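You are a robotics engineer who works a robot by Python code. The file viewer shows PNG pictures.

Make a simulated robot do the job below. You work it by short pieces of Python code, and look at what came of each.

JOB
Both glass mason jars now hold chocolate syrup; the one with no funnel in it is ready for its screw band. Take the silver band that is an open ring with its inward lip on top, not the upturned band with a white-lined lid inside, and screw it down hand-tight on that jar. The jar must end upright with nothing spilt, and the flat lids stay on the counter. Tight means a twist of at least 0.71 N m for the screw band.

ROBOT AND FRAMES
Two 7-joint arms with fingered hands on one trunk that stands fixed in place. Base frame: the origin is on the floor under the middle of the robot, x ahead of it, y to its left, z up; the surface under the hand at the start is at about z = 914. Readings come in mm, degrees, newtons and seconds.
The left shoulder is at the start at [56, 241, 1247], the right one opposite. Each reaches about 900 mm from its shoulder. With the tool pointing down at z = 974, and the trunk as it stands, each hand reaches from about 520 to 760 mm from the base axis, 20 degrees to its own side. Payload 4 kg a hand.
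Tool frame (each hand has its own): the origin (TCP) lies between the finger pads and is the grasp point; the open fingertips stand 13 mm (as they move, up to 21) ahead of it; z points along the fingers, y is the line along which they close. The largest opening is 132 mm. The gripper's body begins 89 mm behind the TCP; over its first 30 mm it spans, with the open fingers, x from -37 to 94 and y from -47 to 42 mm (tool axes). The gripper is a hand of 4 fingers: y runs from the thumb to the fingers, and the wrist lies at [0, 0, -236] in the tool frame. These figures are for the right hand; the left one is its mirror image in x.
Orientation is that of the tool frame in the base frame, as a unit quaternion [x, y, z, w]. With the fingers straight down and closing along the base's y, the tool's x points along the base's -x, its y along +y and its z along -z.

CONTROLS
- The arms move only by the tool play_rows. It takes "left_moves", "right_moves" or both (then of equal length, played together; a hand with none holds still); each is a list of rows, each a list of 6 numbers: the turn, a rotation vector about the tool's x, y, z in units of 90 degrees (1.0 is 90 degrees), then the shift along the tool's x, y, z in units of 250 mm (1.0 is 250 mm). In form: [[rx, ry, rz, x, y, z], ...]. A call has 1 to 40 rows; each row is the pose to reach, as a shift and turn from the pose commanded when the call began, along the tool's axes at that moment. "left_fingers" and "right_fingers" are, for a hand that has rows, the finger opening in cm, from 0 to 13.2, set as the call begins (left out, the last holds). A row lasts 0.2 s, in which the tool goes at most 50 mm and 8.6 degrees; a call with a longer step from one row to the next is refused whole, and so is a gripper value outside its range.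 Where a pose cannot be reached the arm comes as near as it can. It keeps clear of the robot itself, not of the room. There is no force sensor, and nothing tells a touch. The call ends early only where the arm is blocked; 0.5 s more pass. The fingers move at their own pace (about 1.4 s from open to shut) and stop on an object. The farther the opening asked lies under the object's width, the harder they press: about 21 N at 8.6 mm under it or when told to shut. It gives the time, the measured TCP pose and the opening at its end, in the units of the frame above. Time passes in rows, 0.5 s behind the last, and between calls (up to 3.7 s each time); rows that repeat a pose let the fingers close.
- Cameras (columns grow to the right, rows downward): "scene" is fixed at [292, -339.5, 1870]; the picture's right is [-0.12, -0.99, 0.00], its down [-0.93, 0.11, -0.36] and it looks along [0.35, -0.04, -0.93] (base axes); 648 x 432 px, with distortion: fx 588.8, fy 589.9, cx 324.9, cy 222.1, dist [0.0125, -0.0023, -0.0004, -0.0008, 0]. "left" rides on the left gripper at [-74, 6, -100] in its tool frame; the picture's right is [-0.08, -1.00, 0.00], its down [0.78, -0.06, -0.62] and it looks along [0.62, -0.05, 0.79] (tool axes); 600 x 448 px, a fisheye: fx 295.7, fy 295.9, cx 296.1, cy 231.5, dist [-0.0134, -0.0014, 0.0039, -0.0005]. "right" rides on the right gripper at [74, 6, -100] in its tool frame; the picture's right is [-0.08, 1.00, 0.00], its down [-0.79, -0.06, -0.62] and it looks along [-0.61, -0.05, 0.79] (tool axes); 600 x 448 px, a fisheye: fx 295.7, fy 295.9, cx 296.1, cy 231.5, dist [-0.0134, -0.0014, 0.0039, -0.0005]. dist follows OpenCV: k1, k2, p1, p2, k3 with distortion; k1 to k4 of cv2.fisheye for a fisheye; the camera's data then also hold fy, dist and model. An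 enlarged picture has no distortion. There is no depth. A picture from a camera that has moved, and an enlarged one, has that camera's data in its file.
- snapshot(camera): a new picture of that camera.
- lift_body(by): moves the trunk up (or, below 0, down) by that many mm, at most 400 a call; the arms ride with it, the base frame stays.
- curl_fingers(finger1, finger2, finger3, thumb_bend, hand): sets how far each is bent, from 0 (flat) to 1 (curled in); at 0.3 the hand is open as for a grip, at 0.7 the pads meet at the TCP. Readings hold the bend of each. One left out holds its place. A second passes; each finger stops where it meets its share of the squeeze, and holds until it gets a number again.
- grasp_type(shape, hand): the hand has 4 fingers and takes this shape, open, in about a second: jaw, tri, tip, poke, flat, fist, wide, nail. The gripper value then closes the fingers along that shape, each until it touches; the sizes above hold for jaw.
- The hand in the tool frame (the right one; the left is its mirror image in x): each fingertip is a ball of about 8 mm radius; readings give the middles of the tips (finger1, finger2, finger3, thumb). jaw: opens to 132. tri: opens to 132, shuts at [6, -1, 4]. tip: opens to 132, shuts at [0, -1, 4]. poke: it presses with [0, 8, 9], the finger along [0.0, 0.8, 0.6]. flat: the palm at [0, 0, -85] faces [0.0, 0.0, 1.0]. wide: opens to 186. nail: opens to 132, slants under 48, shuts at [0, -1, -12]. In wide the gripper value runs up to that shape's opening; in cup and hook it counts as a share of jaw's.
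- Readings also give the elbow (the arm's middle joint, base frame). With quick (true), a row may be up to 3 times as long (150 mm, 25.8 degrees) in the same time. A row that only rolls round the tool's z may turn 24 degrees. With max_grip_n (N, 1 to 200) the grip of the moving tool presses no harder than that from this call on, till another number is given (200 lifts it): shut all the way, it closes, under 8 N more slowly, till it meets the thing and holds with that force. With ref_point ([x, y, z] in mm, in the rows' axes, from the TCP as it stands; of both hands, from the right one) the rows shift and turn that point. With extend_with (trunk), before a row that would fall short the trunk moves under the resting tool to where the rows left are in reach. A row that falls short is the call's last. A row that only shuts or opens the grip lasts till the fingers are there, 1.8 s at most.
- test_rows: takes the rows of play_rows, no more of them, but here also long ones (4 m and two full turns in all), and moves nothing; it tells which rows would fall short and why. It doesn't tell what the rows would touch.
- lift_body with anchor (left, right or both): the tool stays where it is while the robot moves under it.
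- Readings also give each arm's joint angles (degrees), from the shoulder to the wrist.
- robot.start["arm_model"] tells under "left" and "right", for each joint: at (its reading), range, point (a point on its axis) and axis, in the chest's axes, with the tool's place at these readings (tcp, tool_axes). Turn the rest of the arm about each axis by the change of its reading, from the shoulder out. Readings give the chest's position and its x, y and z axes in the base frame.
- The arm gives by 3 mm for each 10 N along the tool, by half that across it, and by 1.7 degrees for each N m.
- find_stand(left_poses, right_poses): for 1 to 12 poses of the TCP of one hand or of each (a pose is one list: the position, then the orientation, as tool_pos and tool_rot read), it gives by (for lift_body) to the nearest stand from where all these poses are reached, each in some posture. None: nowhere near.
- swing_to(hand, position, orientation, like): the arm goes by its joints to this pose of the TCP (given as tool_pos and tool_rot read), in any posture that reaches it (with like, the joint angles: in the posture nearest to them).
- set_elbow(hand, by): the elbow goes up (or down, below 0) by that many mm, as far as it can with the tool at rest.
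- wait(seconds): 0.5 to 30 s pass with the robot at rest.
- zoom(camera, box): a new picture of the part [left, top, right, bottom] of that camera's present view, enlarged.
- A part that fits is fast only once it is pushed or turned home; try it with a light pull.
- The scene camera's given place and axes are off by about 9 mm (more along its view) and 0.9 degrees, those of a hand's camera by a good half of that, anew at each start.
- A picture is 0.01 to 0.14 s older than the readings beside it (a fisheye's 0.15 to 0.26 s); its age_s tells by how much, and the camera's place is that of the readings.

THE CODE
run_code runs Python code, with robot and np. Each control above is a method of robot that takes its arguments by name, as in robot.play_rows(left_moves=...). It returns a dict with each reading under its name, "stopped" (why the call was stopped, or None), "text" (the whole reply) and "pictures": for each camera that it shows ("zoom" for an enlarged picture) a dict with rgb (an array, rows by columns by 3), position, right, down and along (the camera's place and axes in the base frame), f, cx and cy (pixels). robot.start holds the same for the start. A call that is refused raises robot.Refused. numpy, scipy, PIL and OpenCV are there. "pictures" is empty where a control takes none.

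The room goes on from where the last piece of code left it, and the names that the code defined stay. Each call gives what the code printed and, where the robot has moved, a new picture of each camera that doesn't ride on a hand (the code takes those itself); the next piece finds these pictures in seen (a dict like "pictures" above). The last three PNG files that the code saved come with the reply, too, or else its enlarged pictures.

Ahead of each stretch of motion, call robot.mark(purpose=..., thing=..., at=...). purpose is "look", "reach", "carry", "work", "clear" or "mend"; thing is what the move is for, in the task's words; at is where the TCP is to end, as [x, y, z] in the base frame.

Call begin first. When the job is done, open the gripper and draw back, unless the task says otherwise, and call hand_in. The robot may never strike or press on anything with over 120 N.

Request:
begin()

```text
The code runs in /workdir/runs/start0.
time_s: 0.0
left_tool_pos: [458.2, -50.6, 1224.4]
left_tool_rot: [-0.001, 1.0, 0.001, 0.001]
left_opening: 131.7
left_shape: jaw
left_bend: [0.3, 0.3, 0.3, 0.3]
left_fingertips: [[-23.3, 74.5, 5.0], [-0.3, 73.8, 4.9], [23.3, 74.2, 4.7], [0.1, -76.2, 3.6]]
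left_joint angles: [135.4, 3.0, 68.5, 81.2, 136.5, 83.1, -23.5]
left_elbow: [314.2, 229.4, 1480.4]
right_tool_pos: [363.3, -420.3, 1130.5]
right_tool_rot: [0.0, 1.0, 0.0, 0.0]
right_opening: 131.9
right_shape: jaw
right_bend: [0.3, 0.3, 0.3, 0.3]
right_fingertips: [[23.0, 74.5, 4.8], [0.1, 73.6, 5.3], [-22.8, 73.8, 5.4], [0.3, -74.7, 4.7]]
right_joint angles: [150.2, -16.0, -50.9, 121.6, -138.7, 56.4, 20.7]
right_elbow: [248.2, -170.7, 1526.0]
trunk travel left (down, up): [-259.0, 92.0]
chest position: [35.6, 0.4, 1247.9]
chest axes: [[0.9997, 0.0, -0.0238], [0.0, 1.0, 0.0], [0.0238, 0.0, 0.9997]]
at 0 s; pictures: scene
```

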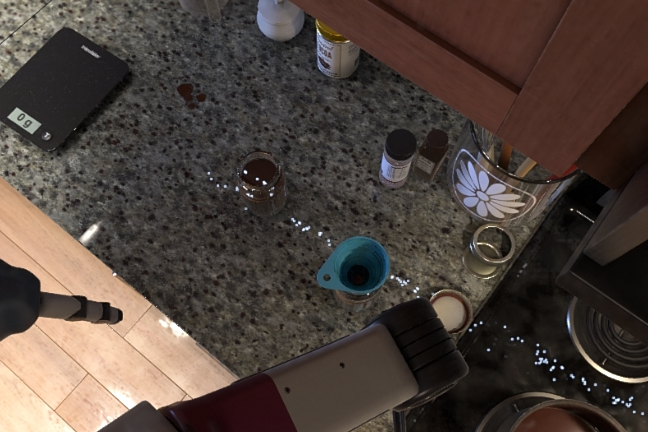

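```python
import numpy as np, cv2
from PIL import Image
print(robot.start.keys())
print(robot.start['arm_model'])
p=robot.start['pictures']['scene']
print({k:v for k,v in p.items() if k!='rgb'})
def save(p,name,scale=1):
    im=Image.fromarray(p['rgb'])
    if scale!=1: im=im.resize((int(im.width*scale),int(im.height*scale)),Image.LANCZOS)
    im.save(name)
save(p,'scene.png',2)
L=robot.snapshot(camera='left'); R=robot.snapshot(camera='right')
save(L['pictures']['left'],'l.png',2); save(R['pictures']['right'],'r.png',2)
print({k:v for k,v in L['pictures']['left'].items() if k!='rgb'})
print({k:v for k,v in R['pictures']['right'].items() if k!='rgb'})
```

```text
dict_keys(['stopped', 'text', 'time_s', 'left_tool_pos', 'left_tool_rot', 'left_opening', 'left_shape', 'left_bend', 'left_fingertips', 'left_joint angles', 'left_elbow', 'right_tool_pos', 'right_tool_rot', 'right_opening', 'right_shape', 'right_bend', 'right_fingertips', 'right_joint angles', 'right_elbow', 'trunk travel left (down, up)', 'chest position', 'chest axes', 'pictures', 'arm_model'])
{'left': {'at': [135.36, 3.05, 68.53, 81.19, 136.49, 83.06, -23.48], 'range': [[-66.0, 170.0], [-23.0, 147.0], [-147.0, 147.0], [2.0, 144.0], [-164.0, 164.0], [-115.0, 115.0], [-172.0, 172.0]], 'point': [[20.0, 170.2, 0.0], [20.0, 241.2, 0.0], [92.2, 246.7, 73.2], [269.8, 231.2, 237.1], [330.0, 144.8, 248.3], [416.0, -51.2, 224.5], [417.4, -51.3, 169.5]], 'axis': [[0.0, -1.0, 0.0], [-0.7115, 0.0, 0.7027], [-0.7017, -0.0532, -0.7105], [0.6484, 0.3655, -0.6677], [-0.3993, 0.9101, 0.1105], [0.9165, 0.3993, 0.0226], [-0.0249, 0.0005, 0.9997]], 'slides': [False, False, False, False, False, False, False], 'tcp': [421.9, -51.4, -11.8], 'tool_axes': [[-0.9997, -0.0009, -0.0249], [-0.0009, 1.0, -0.0006], [0.0249, -0.0005, -0.9997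]]}, 'right': {'at': [150.18, -16.04, -50.86, 121.61, -138.68, 56.41, 20.69], 'range': [[-66.0, 170.0], [-23.0, 147.0], [-147.0, 147.0], [2.0, 144.0], [-164.0, 164.0], [-115.0, 115.0], [-172.0, 172.0]], 'point': [[20.0, -170.2, 0.0], [20.0, -241.2, 0.0], [69.2, -212.8, 85.9], [203.9, -169.1, 282.3], [257.8, -252.8, 246.5], [323.9, -420.8, 128.8], [325.1, -420.8, 73.9]], 'axis': [[0.0, -1.0, 0.0], [0.8676, 0.0, -0.4972], [0.4779, 0.2763, 0.8338], [0.5862, 0.6067, -0.5369], [0.3067, -0.7796, -0.5461], [0.9354, 0.353, 0.0214], [0.023, -0.0003, -0.9997]], 'slides': [False, False, False, False, False, False, False], 'tcp': [329.3, -420.8, -107.4], 'tool_axes': [[-0.9997, 0.0003, -0.023], [0.0003, 1.0, -0.0003], [0.023, -0.0003, -0.9997]]}}
{'position': array([ 292. , -339.5, 1870. ]), 'right': array([-0.1173, -0.9931,  0.    ]), 'down': array([-0.9278,  0.1096, -0.3567]), 'along': array([ 0.3543, -0.0418, -0.9342]), 'f': 588.8, 'cx': 324.9, 'cy': 222.1, 'fy': 589.9, 'dist': array([ 0.0125, -0.0023, -0.0004, -0.0008,  0.    ]), 'model': 'radial', 'age_s': 0.025}
{'position': array([ 531.3,  -45.3, 1326.5]), 'right': array([ 0.0791, -0.9968,  0.0021]), 'down': array([-0.7859, -0.061 ,  0.6153]), 'along': array([-0.6133, -0.0503, -0.7883]), 'f': 295.7, 'cx': 296.1, 'cy': 231.5, 'fy': 295.9, 'dist': array([-0.0134, -0.0014,  0.0039, -0.0005]), 'model': 'fisheye', 'age_s': 0.204}
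{'position': array([ 289.4, -414.6, 1231.3]), 'right': array([7.79e-02, 9.97e-01, 4.00e-04]), 'down': array([ 0.7854, -0.0616,  0.616 ]), 'along': array([ 0.6141, -0.0476, -0.7877]), 'f': 295.7, 'cx': 296.1, 'cy': 231.5, 'fy': 295.9, 'dist': array([-0.0134, -0.0014,  0.0039, -0.0005]), 'model': 'fisheye', 'age_s': 0.259}
at 0 s; pictures: scene.png, l.png, r.png
```

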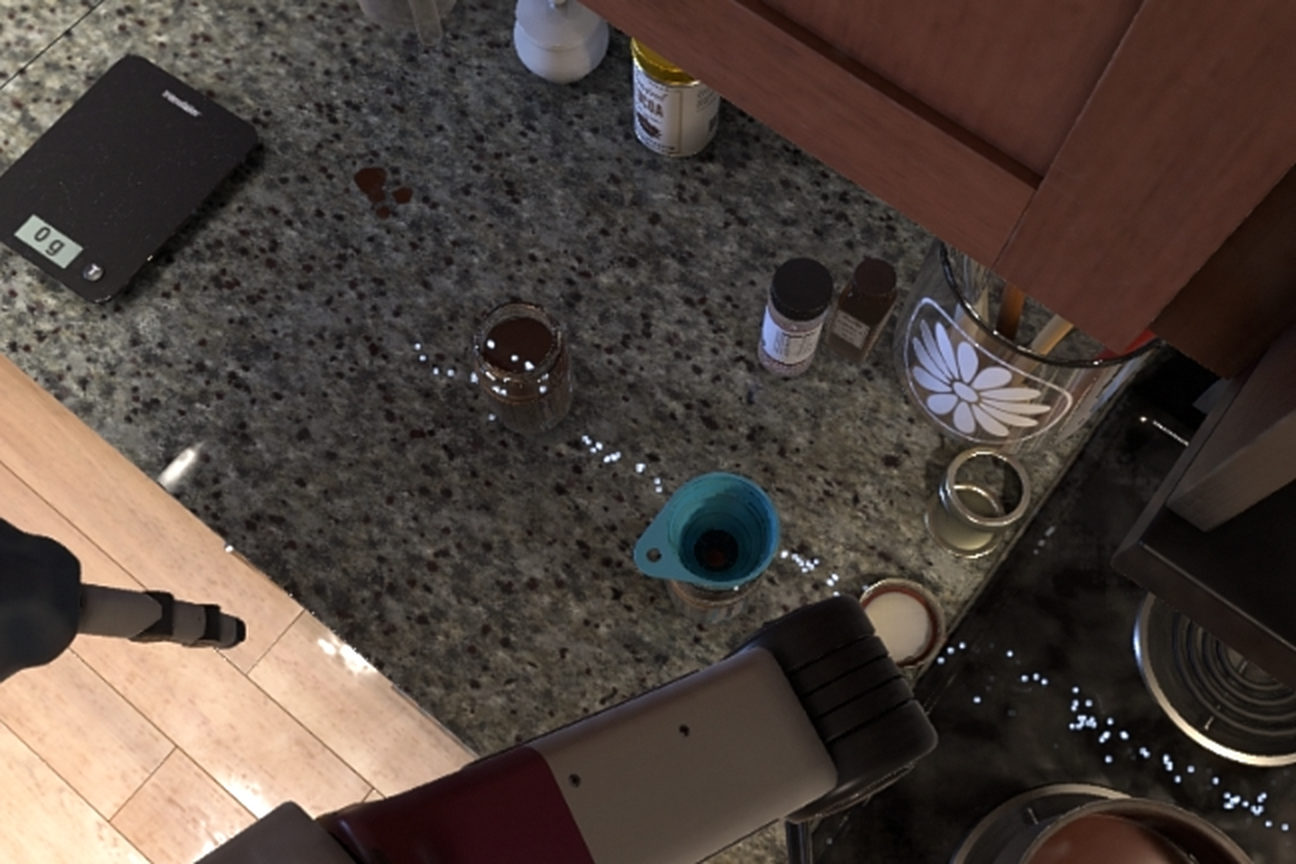

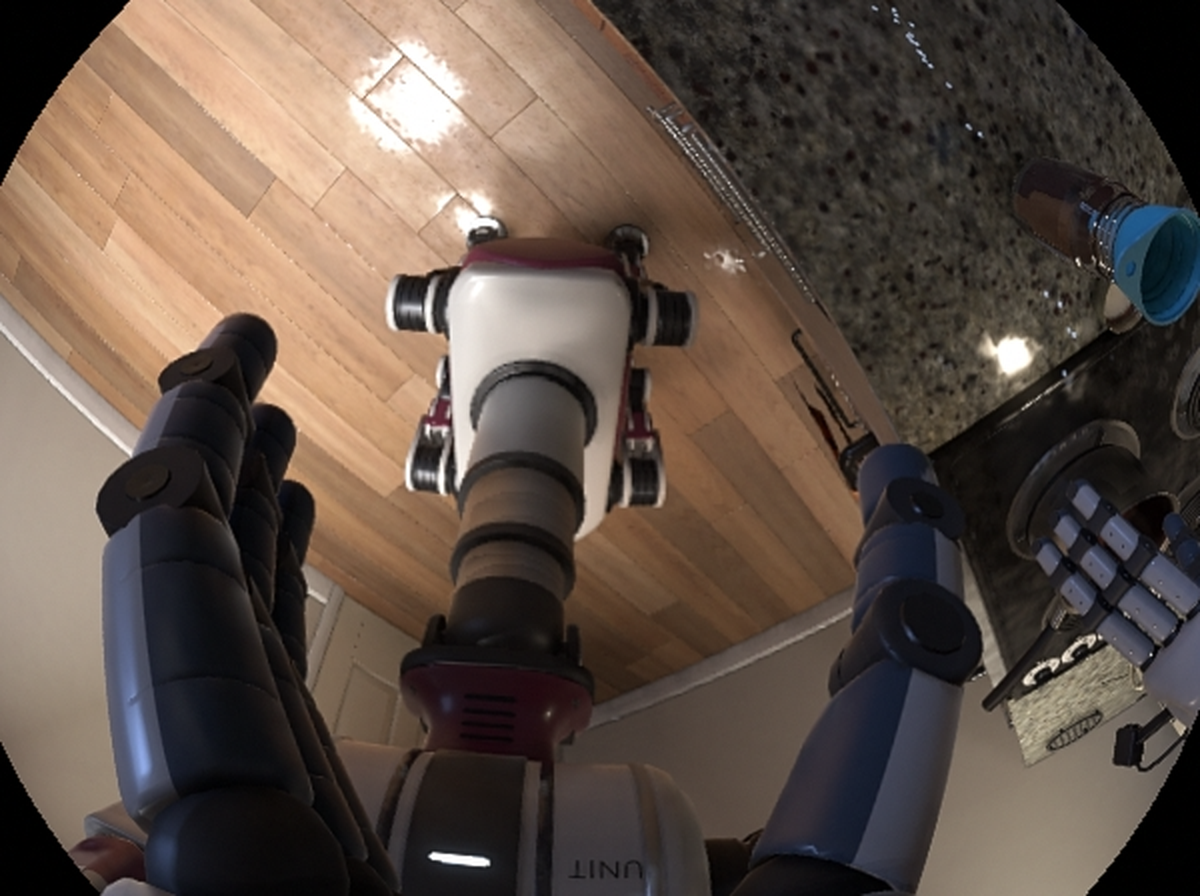

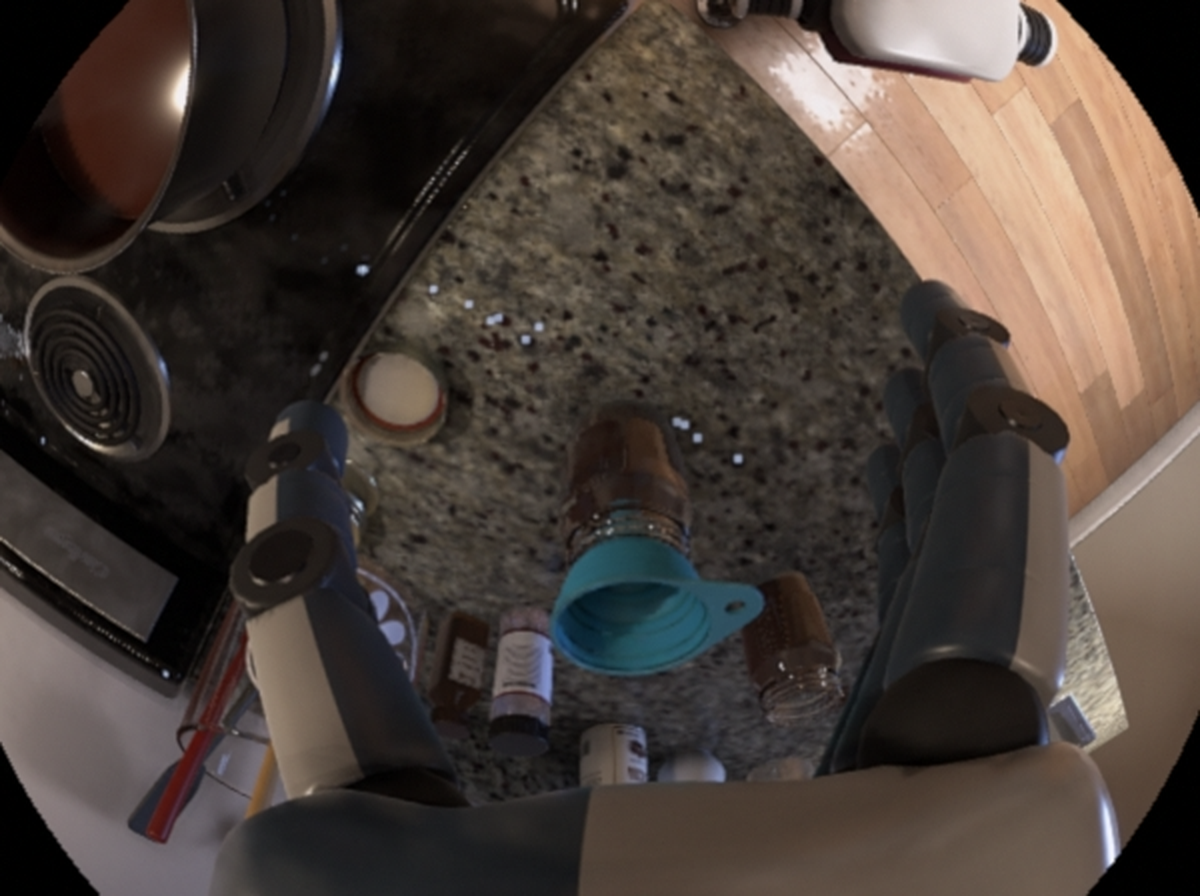

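```python
Z1=robot.zoom(camera='scene',box=[435,205,543,295]); save(Z1['pictures']['zoom'],'z1.png',1)
Z2=robot.zoom(camera='scene',box=[210,135,318,225]); save(Z2['pictures']['zoom'],'z2.png',1)
Z3=robot.zoom(camera='scene',box=[300,215,540,375]); save(Z3['pictures']['zoom'],'z3.png',1)
for Z in (Z1,Z2,Z3):
    print({k:(v if k!='rgb' else v.shape) for k,v in Z['pictures']['zoom'].items()})
```

```text
{'position': array([ 292. , -339.5, 1870. ]), 'right': array([-0.1173, -0.9931,  0.    ]), 'down': array([-0.9278,  0.1096, -0.3567]), 'along': array([ 0.3543, -0.0418, -0.9342]), 'f': 2860.3, 'cx': -473.0, 'cy': 82.7, 'age_s': 0.025, 'rgb': (436, 648, 3)}
{'position': array([ 292. , -339.5, 1870. ]), 'right': array([-0.1173, -0.9931,  0.    ]), 'down': array([-0.9278,  0.1096, -0.3567]), 'along': array([ 0.3543, -0.0418, -0.9342]), 'f': 2860.3, 'cx': 619.4, 'cy': 422.2, 'age_s': 0.025, 'rgb': (436, 648, 3)}
{'position': array([ 292. , -339.5, 1870. ]), 'right': array([-0.1173, -0.9931,  0.    ]), 'down': array([-0.9278,  0.1096, -0.3567]), 'along': array([ 0.3543, -0.0418, -0.9342]), 'f': 1590.8, 'cx': 67.2, 'cy': 21.5, 'age_s': 0.025, 'rgb': (436, 648, 3)}
at 0 s; pictures: z1.png, z2.png, z3.png
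```

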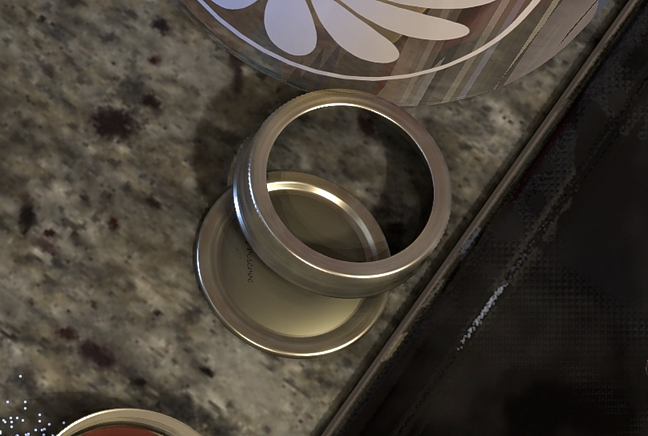

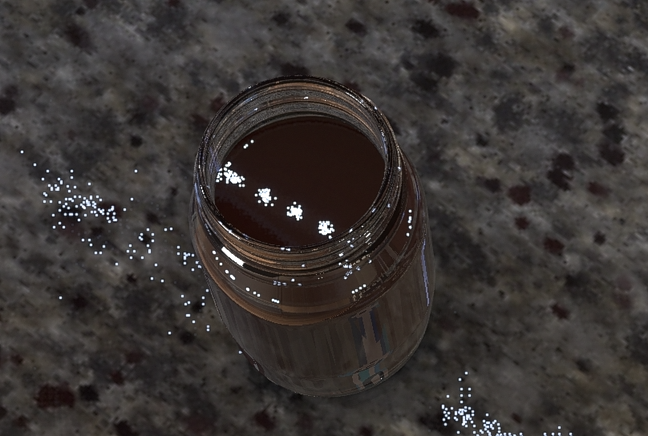

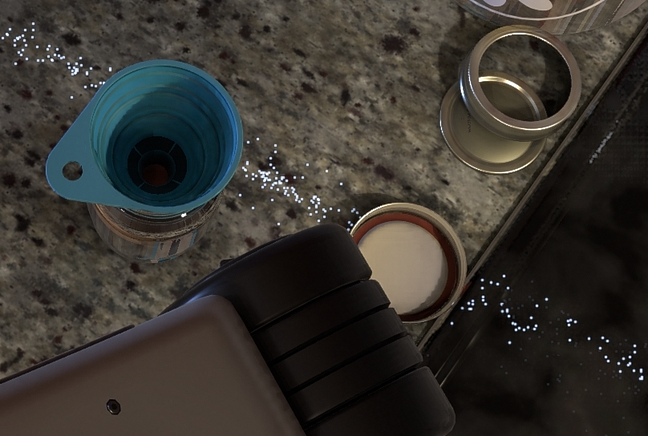

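```python
from scipy.spatial.transform import Rotation as Rot
from scipy.optimize import least_squares
def axes(p): return np.array([p['right'],p['down'],p['along']])
def proj(p,X):
    X=np.atleast_2d(np.array(X,float)); c=(X-p['position'])@axes(p).T
    f=p['f']; fy=p.get('fy',f); m=p.get('model')
    if m=='fisheye':
        r=np.hypot(c[:,0],c[:,1]); th=np.arctan2(r,c[:,2]); k=p['dist']
        td=th*(1+k[0]*th**2+k[1]*th**4+k[2]*th**6+k[3]*th**8)
        x=c[:,0]/np.maximum(r,1e-9)*td; y=c[:,1]/np.maximum(r,1e-9)*td
    else:
        x=c[:,0]/c[:,2]; y=c[:,1]/c[:,2]
        if m=='radial':
            k=p['dist']; r2=x*x+y*y; g=1+k[0]*r2+k[1]*r2**2+k[4]*r2**3
            x,y=x*g+2*k[2]*x*y+k[3]*(r2+2*x*x), y*g+k[2]*(r2+2*y*y)+2*k[3]*x*y
    return np.stack([x*f+p['cx'],y*fy+p['cy']],1)
def ray(p,u,v):
    f=p['f']; fy=p.get('fy',f); m=p.get('model')
    x=(u-p['cx'])/f; y=(v-p['cy'])/fy
    if m=='fisheye':
        td=np.hypot(x,y); th=td; k=p['dist']
        for _ in range(20): th=td/(1+k[0]*th**2+k[1]*th**4+k[2]*th**6+k[3]*th**8)
        c=np.array([x/td*np.sin(th),y/td*np.sin(th),np.cos(th)])
    else:
        if m=='radial':
            q=cv2.undistortPoints(np.array([[[x,y]]],float),np.eye(3),np.array(p['dist']))[0,0]; x,y=q
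        c=np.array([x,y,1.])
    d=c@axes(p); return d/np.linalg.norm(d)
def hit(p,u,v,z):
    d=ray(p,u,v); return p['position']+d*(z-p['position'][2])/d[2]
def tri(*obs):
    A=np.zeros((3,3)); b=np.zeros(3)
    for p,u,v in obs:
        d=ray(p,u,v); M=np.eye(3)-np.outer(d,d); A+=M; b+=M@p['position']
    X=np.linalg.solve(A,b)
    return X,[np.linalg.norm((np.eye(3)-np.outer(ray(p,u,v),ray(p,u,v)))@(X-p['position'])) for p,u,v in obs]
S0=robot.start['pictures']['scene']; R0=R['pictures']['right']; L0=L['pictures']['left']
z1=Z1['pictures']['zoom']; z2=Z2['pictures']['zoom']; z3=Z3['pictures']['zoom']
save(z1,'z1.png',2); save(z2,'z2.png',2)
ZR=robot.zoom(camera='right',box=[350,270,450,370]); zr=ZR['pictures']['zoom']; save(zr,'zr.png',2)
print({k:(v if k!='rgb' else v.shape) for k,v in zr.items()})
print('band',hit(z1,345,185,932),hit(z1,293,264,915))
print('jar',hit(z2,300,168,1030),hit(z2,330,310,914))
```

```text
{'position': array([ 289.4, -414.6, 1231.3]), 'right': array([7.79e-02, 9.97e-01, 4.00e-04]), 'down': array([ 0.7854, -0.0616,  0.616 ]), 'along': array([ 0.6141, -0.0476, -0.7877]), 'f': 1342.9, 'cx': -249.2, 'cy': -170.6, 'age_s': 0.259, 'rgb': (600, 600, 3)}
band [ 576.85065036 -658.3459431   932.        ] [ 555.57862034 -639.74037871  915.        ]
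jar [ 710.70070398 -284.25471492 1030.        ] [ 710.22065881 -283.00399134  914.        ]
at 0 s; pictures: z1.png, z2.png, zr.png
```

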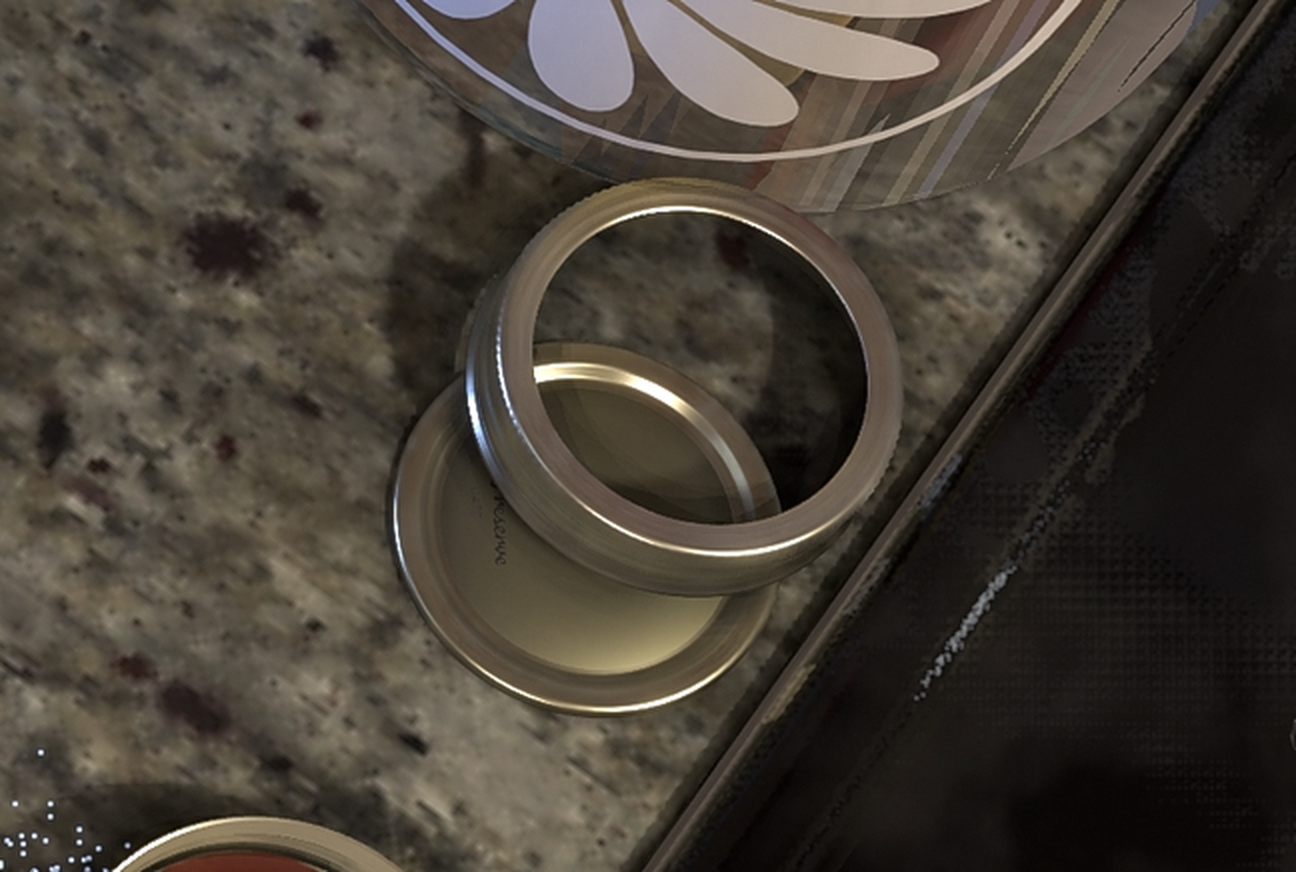

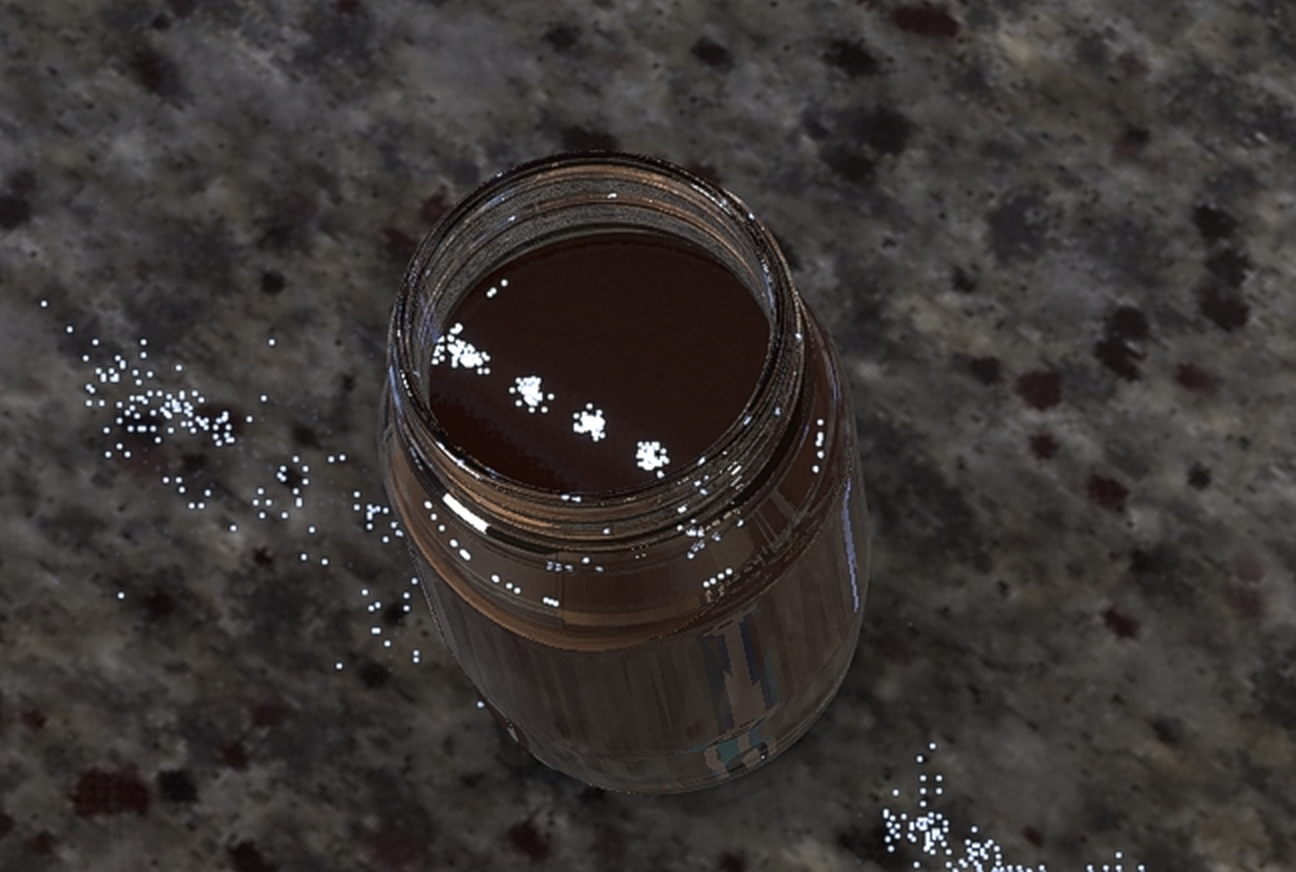

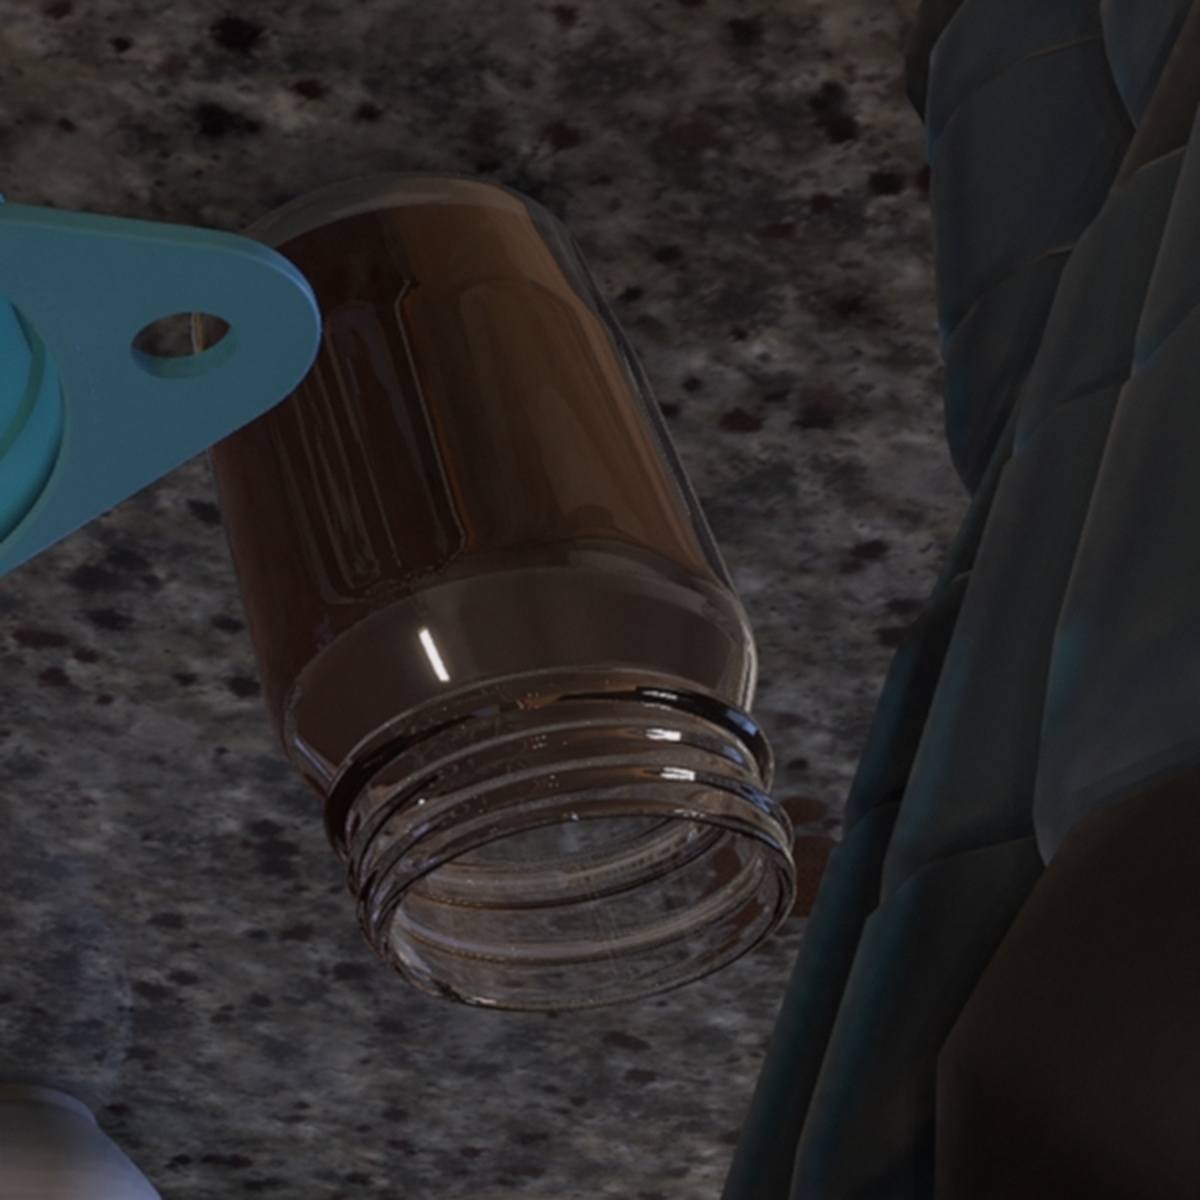

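```python
def ortho(p,z,x0,x1,y0,y1,res=1.0):
    xs=np.arange(x1,x0,-res); ys=np.arange(y1,y0,-res)
    X,Y=np.meshgrid(xs,ys,indexing='ij')
    P=np.stack([X.ravel(),Y.ravel(),np.full(X.size,z)],1)
    uv=proj(p,P).astype(np.float32)
    return cv2.remap(p['rgb'],uv[:,0].reshape(X.shape),uv[:,1].reshape(X.shape),cv2.INTER_CUBIC)
def grid(im,x0,x1,y0,y1,res,step=100):
    im=im.copy()
    for x in range(int(np.ceil(x0/step))*step,int(x1)+1,step):
        r=int((x1-x)/res); cv2.line(im,(0,r),(im.shape[1],r),(0,255,0),1); cv2.putText(im,str(x),(2,r-2),0,0.45,(255,255,0),1)
    for y in range(int(np.ceil(y0/step))*step,int(y1)+1,step):
        c=int((y1-y)/res); cv2.line(im,(c,0),(c,im.shape[0]),(0,255,0),1); cv2.putText(im,str(y),(c+2,12),0,0.45,(255,255,0),1)
    return im
b=(250,1050,-900,200)
Image.fromarray(grid(ortho(S0,914,*b),*b,1)).save('o1.png')
Image.fromarray(grid(ortho(R0,914,*b),*b,1)).save('o2.png')
def Rdown(yaw): # tool x = -base x rotated by yaw about base z
    return Rot.from_euler('z',yaw,degrees=True)*Rot.from_quat([0,1,0,0])
def pose(p,r): return [float(v) for v in p]+[float(v) for v in r.as_quat()]
def Rside(az,pitch,flip=1):
    # z toward azimuth az, pitched down by pitch; y horizontal
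    a=np.radians(az); t=np.radians(pitch)
    z=np.array([np.cos(a)*np.cos(t),np.sin(a)*np.cos(t),-np.sin(t)])
    y=flip*np.array([-np.sin(a),np.cos(a),0]); x=np.cross(y,z)
    return Rot.from_matrix(np.array([x,y,z]).T)
for name,kw in [('band',dict(right_poses=[pose([577,-658,928],Rdown(-25))])),
                ('jar',dict(right_poses=[pose([710,-284,1035],Rdown(0)),pose([710,-284,1080],Rdown(0))])),
                ('leftjar',dict(left_poses=[pose([710,-284,965],Rside(-40,15))])),
                ('leftjar2',dict(left_poses=[pose([710,-284,965],Rside(-40,15,-1))])),
                ('all',dict(left_poses=[pose([710,-284,965],Rside(-40,15))],right_poses=[pose([710,-284,1035],Rdown(0)),pose([710,-284,1080],Rdown(0)),pose([577,-658,928],Rdown(-25))]))]:
    try:
        r=robot.find_stand(**kw); print(name,r['text'])
    except Exception as e: print(name,e)
```

```text
band by: -200.0
jar by: -200.0
leftjar by: -200.0
leftjar2 by: -200.0
all by: -200.0
at 0 s; pictures: scene, o1.png, o2.png
```

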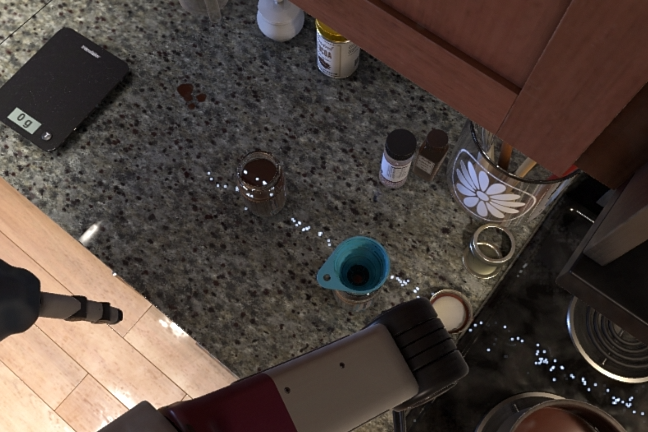

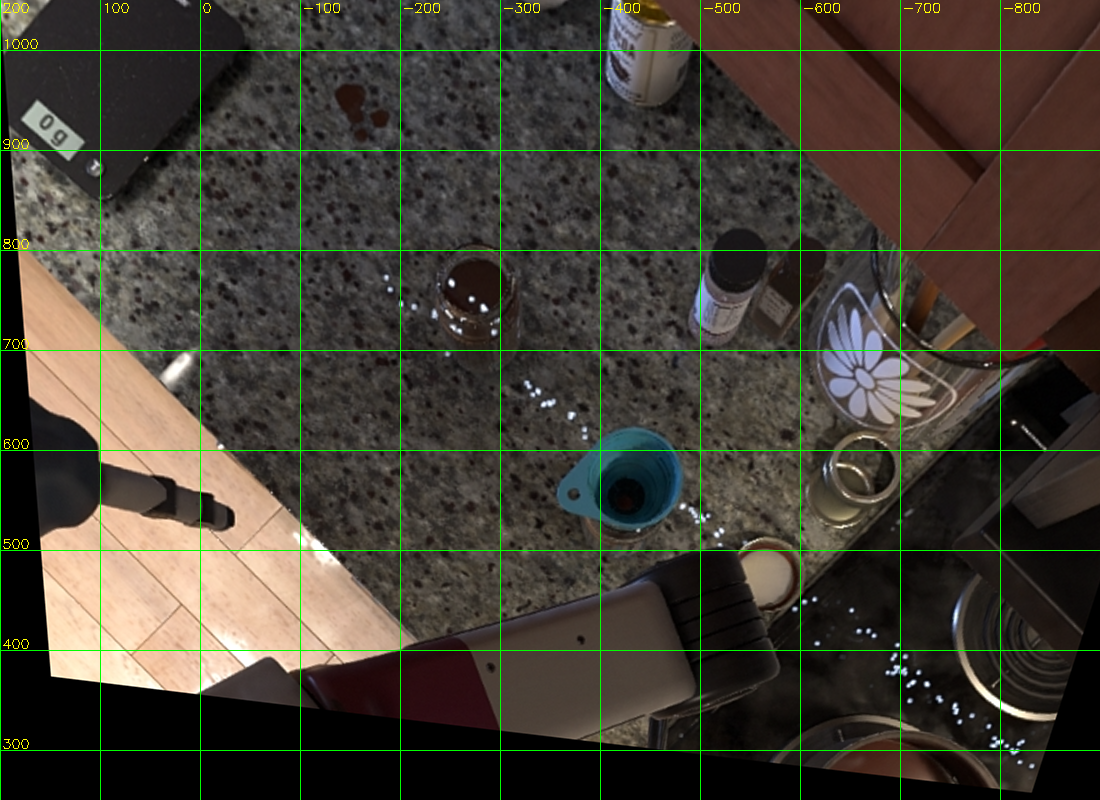

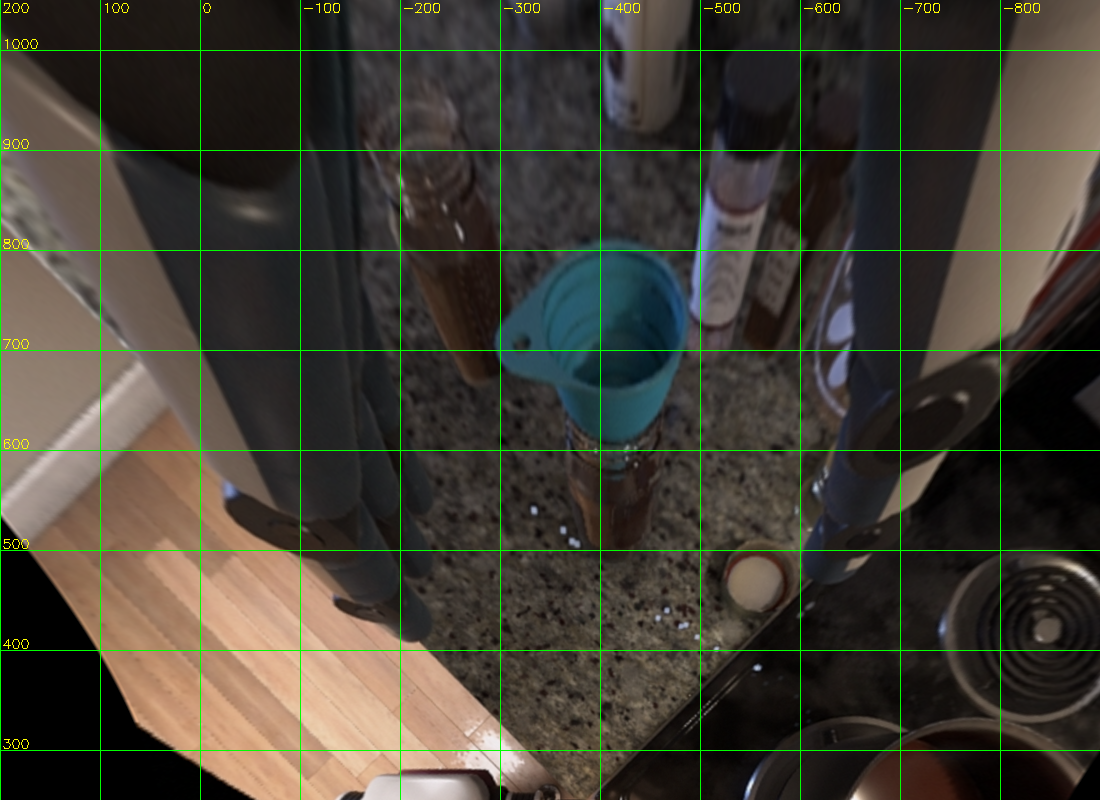

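```python
n=np.array([0.717,-0.697,0]); t=np.array([0.697,0.717,0])
for uv in [(0,178),(120,277),(238,378)]:
    h=hit(S0,*uv,914); print('front',h.round(),(h@n).round(),(h@t).round())
for uv in [(570,185),(500,285),(463,340)]:
    h=hit(S0,*uv,914); print('end',h.round(),(h@n).round(),(h@t).round())
for z in (1300,1350,1372,1400,1450):
    print(z,[ (int(hit(S0,*uv,z)@n),int(hit(S0,*uv,z)@t)) for uv in [(291,0),(430,95),(562,177),(556,282),(648,165)]])
for tgt in [([577,-658,928],-25),([560,-640,928],-25),([600,-680,928],-25),([710,-284,1035],0),([680,-284,1035],0),([750,-284,1035],0),([800,-284,1035],0),([850,-284,1035],0),([710,-284,1100],0),([710,-284,1150],0)]:
    print(tgt,robot.find_stand(right_poses=[pose(tgt[0],Rdown(tgt[1]))])['text'])
for az in (-10,-25,-40,-60,-80):
  for pt in (0,20,40):
    print(az,pt,[robot.find_stand(left_poses=[pose([710,-284,965],Rside(az,pt,f))])['text'] for f in (1,-1)])
Z=robot.zoom(camera='scene',box=[420,90,648,310]); save(Z['pictures']['zoom'],'z1.png',2); zc=Z['pictures']['zoom']
Z=robot.zoom(camera='right',box=[20,150,260,440]); save(Z['pictures']['zoom'],'z2.png',2); zrc=Z['pictures']['zoom']
```

```text
front [806. 182. 914.] 451.0 692.0
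front [597. -30. 914.] 449.0 395.0
front [ 410. -215.  914.] 444.0 131.0
end [ 673. -823.  914.] 1057.0 -121.0
end [ 509. -659.  914.] 824.0 -118.0
end [ 426. -580.  914.] 710.0 -118.0
1300 [(821, 299), (812, 91), (813, -76), (708, -129), (881, -143)]
1350 [(788, 269), (780, 79), (781, -73), (685, -121), (843, -133)]
1372 [(773, 256), (766, 74), (766, -72), (675, -117), (826, -130)]
1400 [(755, 239), (748, 68), (748, -70), (662, -113), (805, -124)]
1450 [(722, 209), (716, 56), (716, -67), (639, -105), (766, -115)]
([577, -658, 928], -25) by: -200.0
([560, -640, 928], -25) by: -200.0
([600, -680, 928], -25) by: -200.0
([710, -284, 1035], 0) by: -200.0
([680, -284, 1035], 0) by: -200.0
([750, -284, 1035], 0) by: -200.0
([800, -284, 1035], 0) by: None
([850, -284, 1035], 0) by: None
([710, -284, 1100], 0) by: -200.0
([710, -284, 1150], 0) by: None
-10 0 ['by: None', 'by: None']
-10 20 ['by: None', 'by: None']
-10 40 ['by: None', 'by: None']
-25 0 ['by: -200.0', 'by: -200.0']
-25 20 ['by: -200.0', 'by: -200.0']
-25 40 ['by: None', 'by: None']
-40 0 ['by: -200.0', 'by: -200.0']
-40 20 ['by: -200.0', 'by: -200.0']
-40 40 ['by: None', 'by: -200.0']
-60 0 ['by: -200.0', 'by: -200.0']
-60 20 ['by: -200.0', 'by: -200.0']
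-60 40 ['by: -200.0', 'by: -200.0']
-80 0 ['by: -200.0', 'by: -200.0']
-80 20 ['by: -200.0', 'by: -200.0']
-80 40 ['by: -200.0', 'by: -200.0']
at 0 s; pictures: scene, z1.png, z2.png
```

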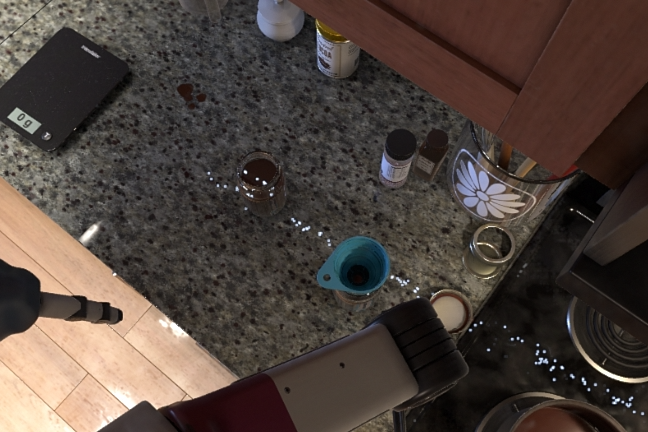

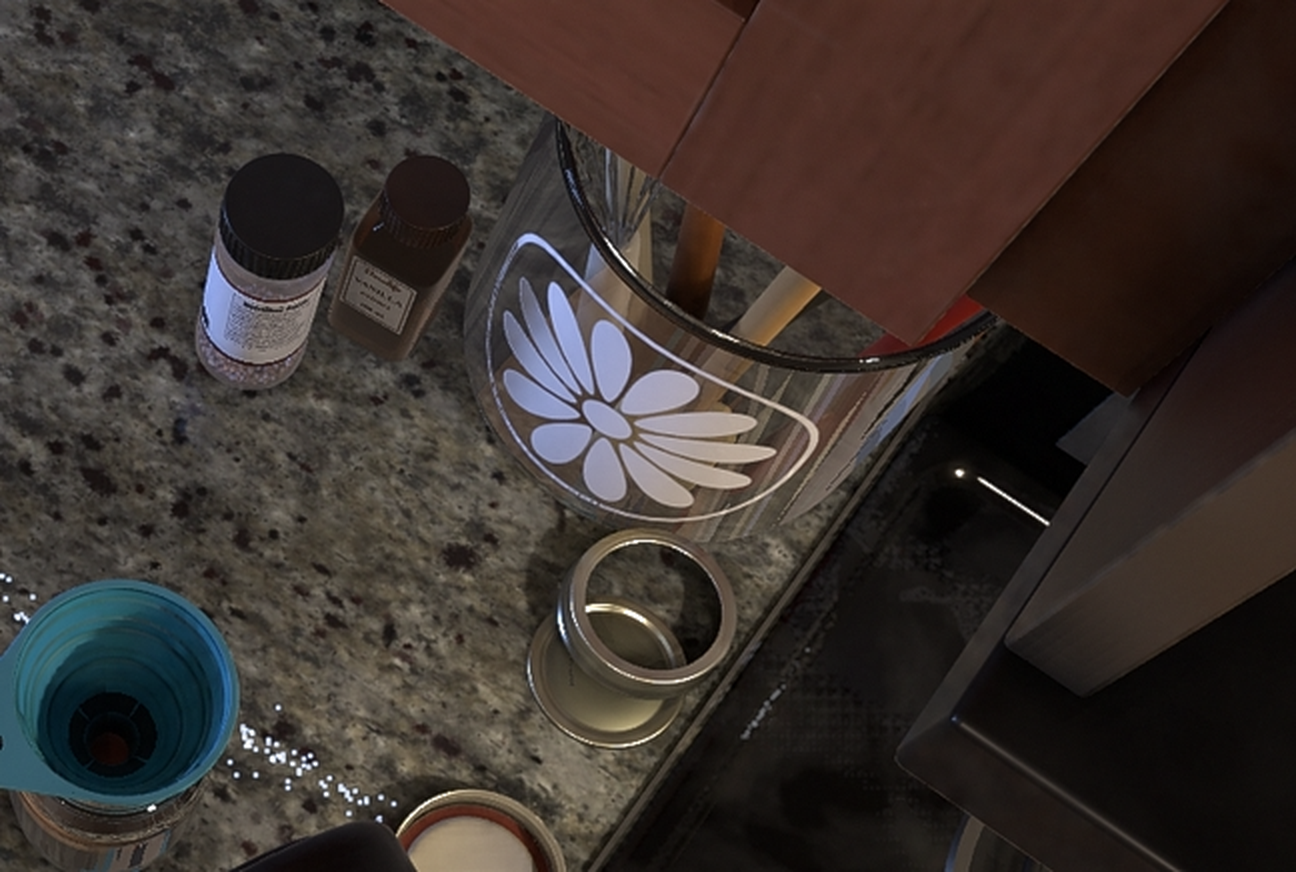

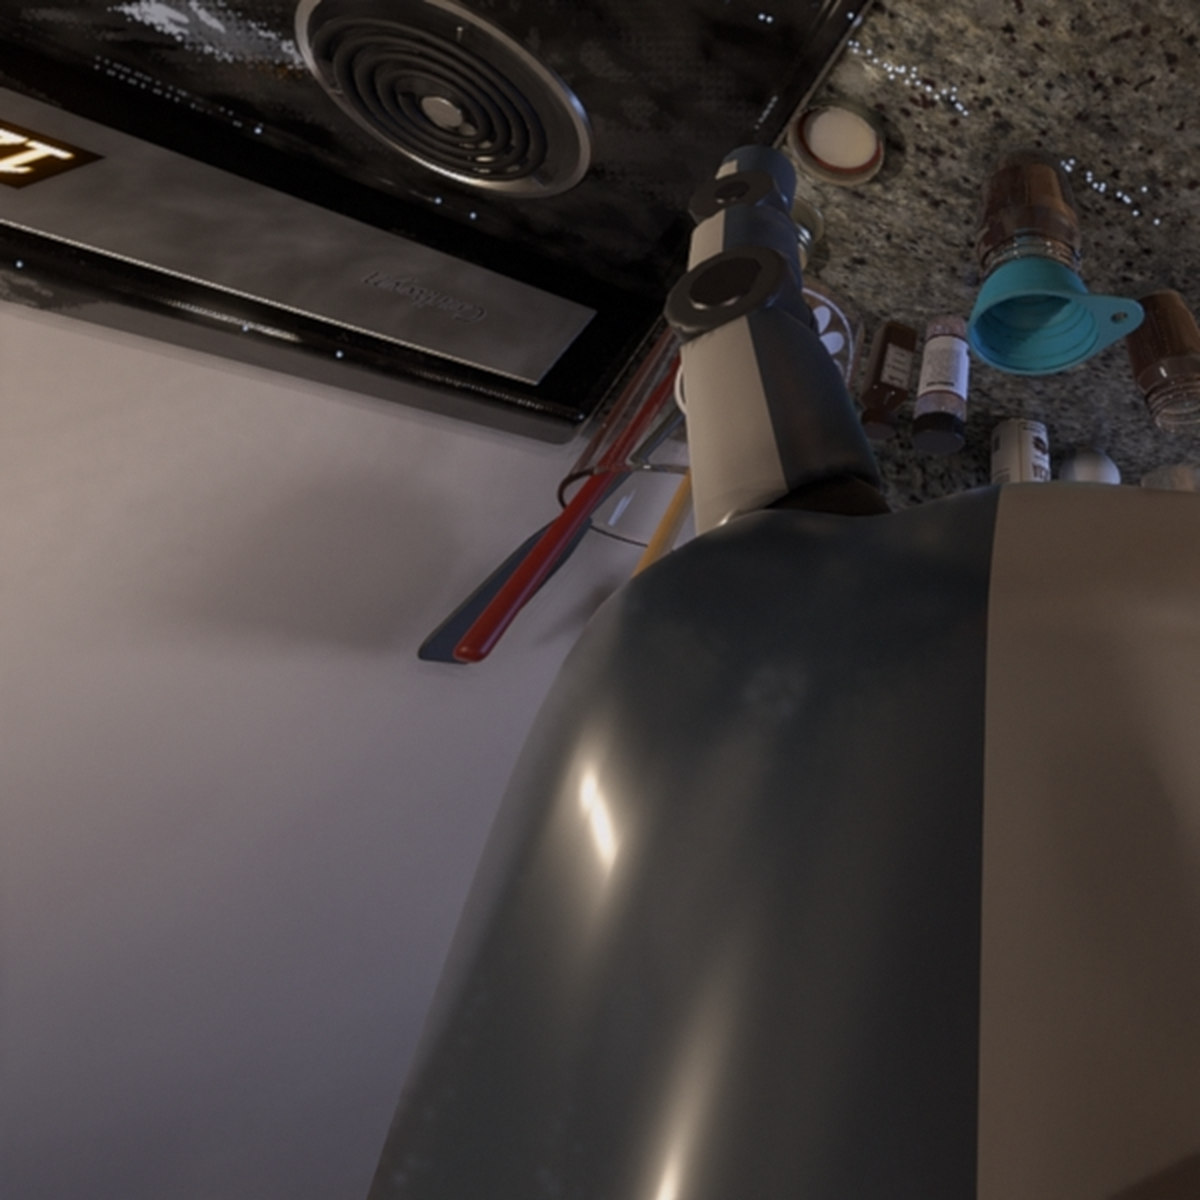

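```python
AM=robot.start['arm_model']
def chest(r): return np.array(r['chest position']),np.array(r['chest axes']).T
def fk(hand,q,C):
    m=AM[hand]; Rm=np.eye(3); tr=np.zeros(3); pts=[]
    for i in range(7):
        p=np.array(m['point'][i]); a=np.array(m['axis'][i]); a=a/np.linalg.norm(a)
        pts.append(Rm@p+tr)
        Ri=Rot.from_rotvec(a*np.radians(q[i]-m['at'][i])).as_matrix()
        tr=Rm@(p-Ri@p)+tr; Rm=Rm@Ri
    tcp=Rm@np.array(m['tcp'])+tr; T=Rm@np.array(m['tool_axes']).T
    return C[0]+C[1]@tcp, C[1]@T, np.array([C[0]+C[1]@p for p in pts])
C0=chest(robot.start)
for h in ('left','right'):
    a,T,pts=fk(h,robot.start[h+'_joint angles'],C0); print(h,a.round(1),pts.round())
im=cv2.resize(S0['rgb'],None,fx=2,fy=2)
for P in pts[3:]:
    u,v=proj(S0,P)[0]*2; cv2.circle(im,(int(u),int(v)),4,(0,255,0),-1)
W=pts[5]; dist=(W-S0['position'])@S0['along']; u,v=proj(S0,W)[0]*2
for r in (40,60,80): cv2.circle(im,(int(u),int(v)),int(r/dist*588.8*2),(0,255,0),1)
Image.fromarray(im).save('a.png')
def circle(c,r,nrm=(0,0,1),N=180):
    nrm=np.array(nrm,float); nrm/=np.linalg.norm(nrm); a=np.cross(nrm,[0.1,1,0.05]); a/=np.linalg.norm(a); b=np.cross(nrm,a)
    th=np.linspace(0,2*np.pi,N,endpoint=False)
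    return np.array(c)+r*(np.outer(np.cos(th),a)+np.outer(np.sin(th),b))
def plane_res(p,uvs,c,r,nrm):
    out=[]; nrm=np.array(nrm,float)/np.linalg.norm(nrm)
    for u,v in uvs:
        d=ray(p,u,v); X=p['position']+d*((c-p['position'])@nrm)/(d@nrm); out.append(np.linalg.norm(X-c)-r)
    return np.array(out)
def h2(pts): return [((u+.5)/2-.5,(v+.5)/2-.5) for u,v in pts]
inner=h2([(533,370),(545,292),(590,236),(680,210),(760,230),(830,286),(867,370),(858,440),(815,497),(730,523),(650,510),(575,460)])
s=least_squares(lambda x:plane_res(z1,inner,np.array([x[0],x[1],933]),x[2],[x[3],x[4],1]),[577,-658,30,0,0]); print('band inner',s.x.round(3),s.fun.round(1))
lid=h2([(388,510),(402,440),(440,392),(570,342),(680,369),(760,450),(776,600),(720,680),(600,718),(490,688),(415,608)])
s=least_squares(lambda x:plane_res(z1,lid,np.array([x[0],x[1],916]),x[2],[0,0,1]),[557,-640,34]); print('lid',s.x.round(3),s.fun.round(1))
rim=h2([(600,150),(500,172),(425,238),(393,325),(410,410),(470,478),(570,508),(680,490),(765,420),(793,320),(770,232),(700,172)])
rimr=h2([(590,806),(480,828),(400,878),(378,930),(420,987),(540,1010),(660,995),(760,940),(793,880),(760,830),(690,808)])
s=least_squares(lambda x:np.r_[plane_res(z2,rim,x[:3],x[3],[0,0,1]),plane_res(zr,rimr,x[:3],x[3],[0,0,1])],[710,-284,1035,33]); print('rim',s.x.round(2),s.fun.round(1))
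for z in (1025,1035,1045):
  s=least_squares(lambda x:plane_res(z2,rim,np.r_[x[:2],z],x[2],[0,0,1]),[710,-284,33]); s2=least_squares(lambda x:plane_res(zr,rimr,np.r_[x[:2],z],x[2],[0,0,1]),[710,-284,33]);print(z,s.x.round(1),s2.x.round(1))
```

```text
left [ 456.9  -50.9 1226. ] [[  56.  171. 1247.]
 [  56.  242. 1247.]
 [ 129.  247. 1319.]
 [ 311.  231. 1479.]
 [ 371.  145. 1488.]
 [ 457.  -51. 1462.]
 [ 457.  -51. 1407.]]
right [ 362.2 -420.7 1132.9] [[  56. -170. 1247.]
 [  56. -241. 1247.]
 [ 107. -212. 1332.]
 [ 246. -169. 1525.]
 [ 299. -253. 1488.]
 [ 362. -421. 1369.]
 [ 362. -421. 1314.]]
band inner [ 5.77166e+02 -6.59754e+02  2.91930e+01  4.40000e-02 -3.80000e-02] [ 0.  -0.3  0.1  0.2 -0.  -0.1  0.   0.   0.3 -0.3 -0.1  0.3]
lid [ 555.543 -639.486   34.487] [ 0.   0.2 -0.4 -0.3  0.4  0.3 -0.2 -0.2 -0.1  0.4 -0.1]
rim [ 716.43 -280.46 1020.59   32.76] [ 1.1  0.3 -1.  -1.7 -2.  -1.5 -1.2  0.5  1.8  2.2  3.   2.3  0.2 -0.1
 -2.3 -4.  -3.4 -1.4  1.3  1.2  1.7  2.   1.2]
1025 [ 715.  -283.    32.9] [ 706.5 -280.7   31.6]
1035 [ 710.  -283.7   32.5] [ 686.3 -287.2   30. ]
1045 [ 705.  -284.3   32.1] [ 666.1 -293.7   28.5]
at 0 s; pictures: a.png
```

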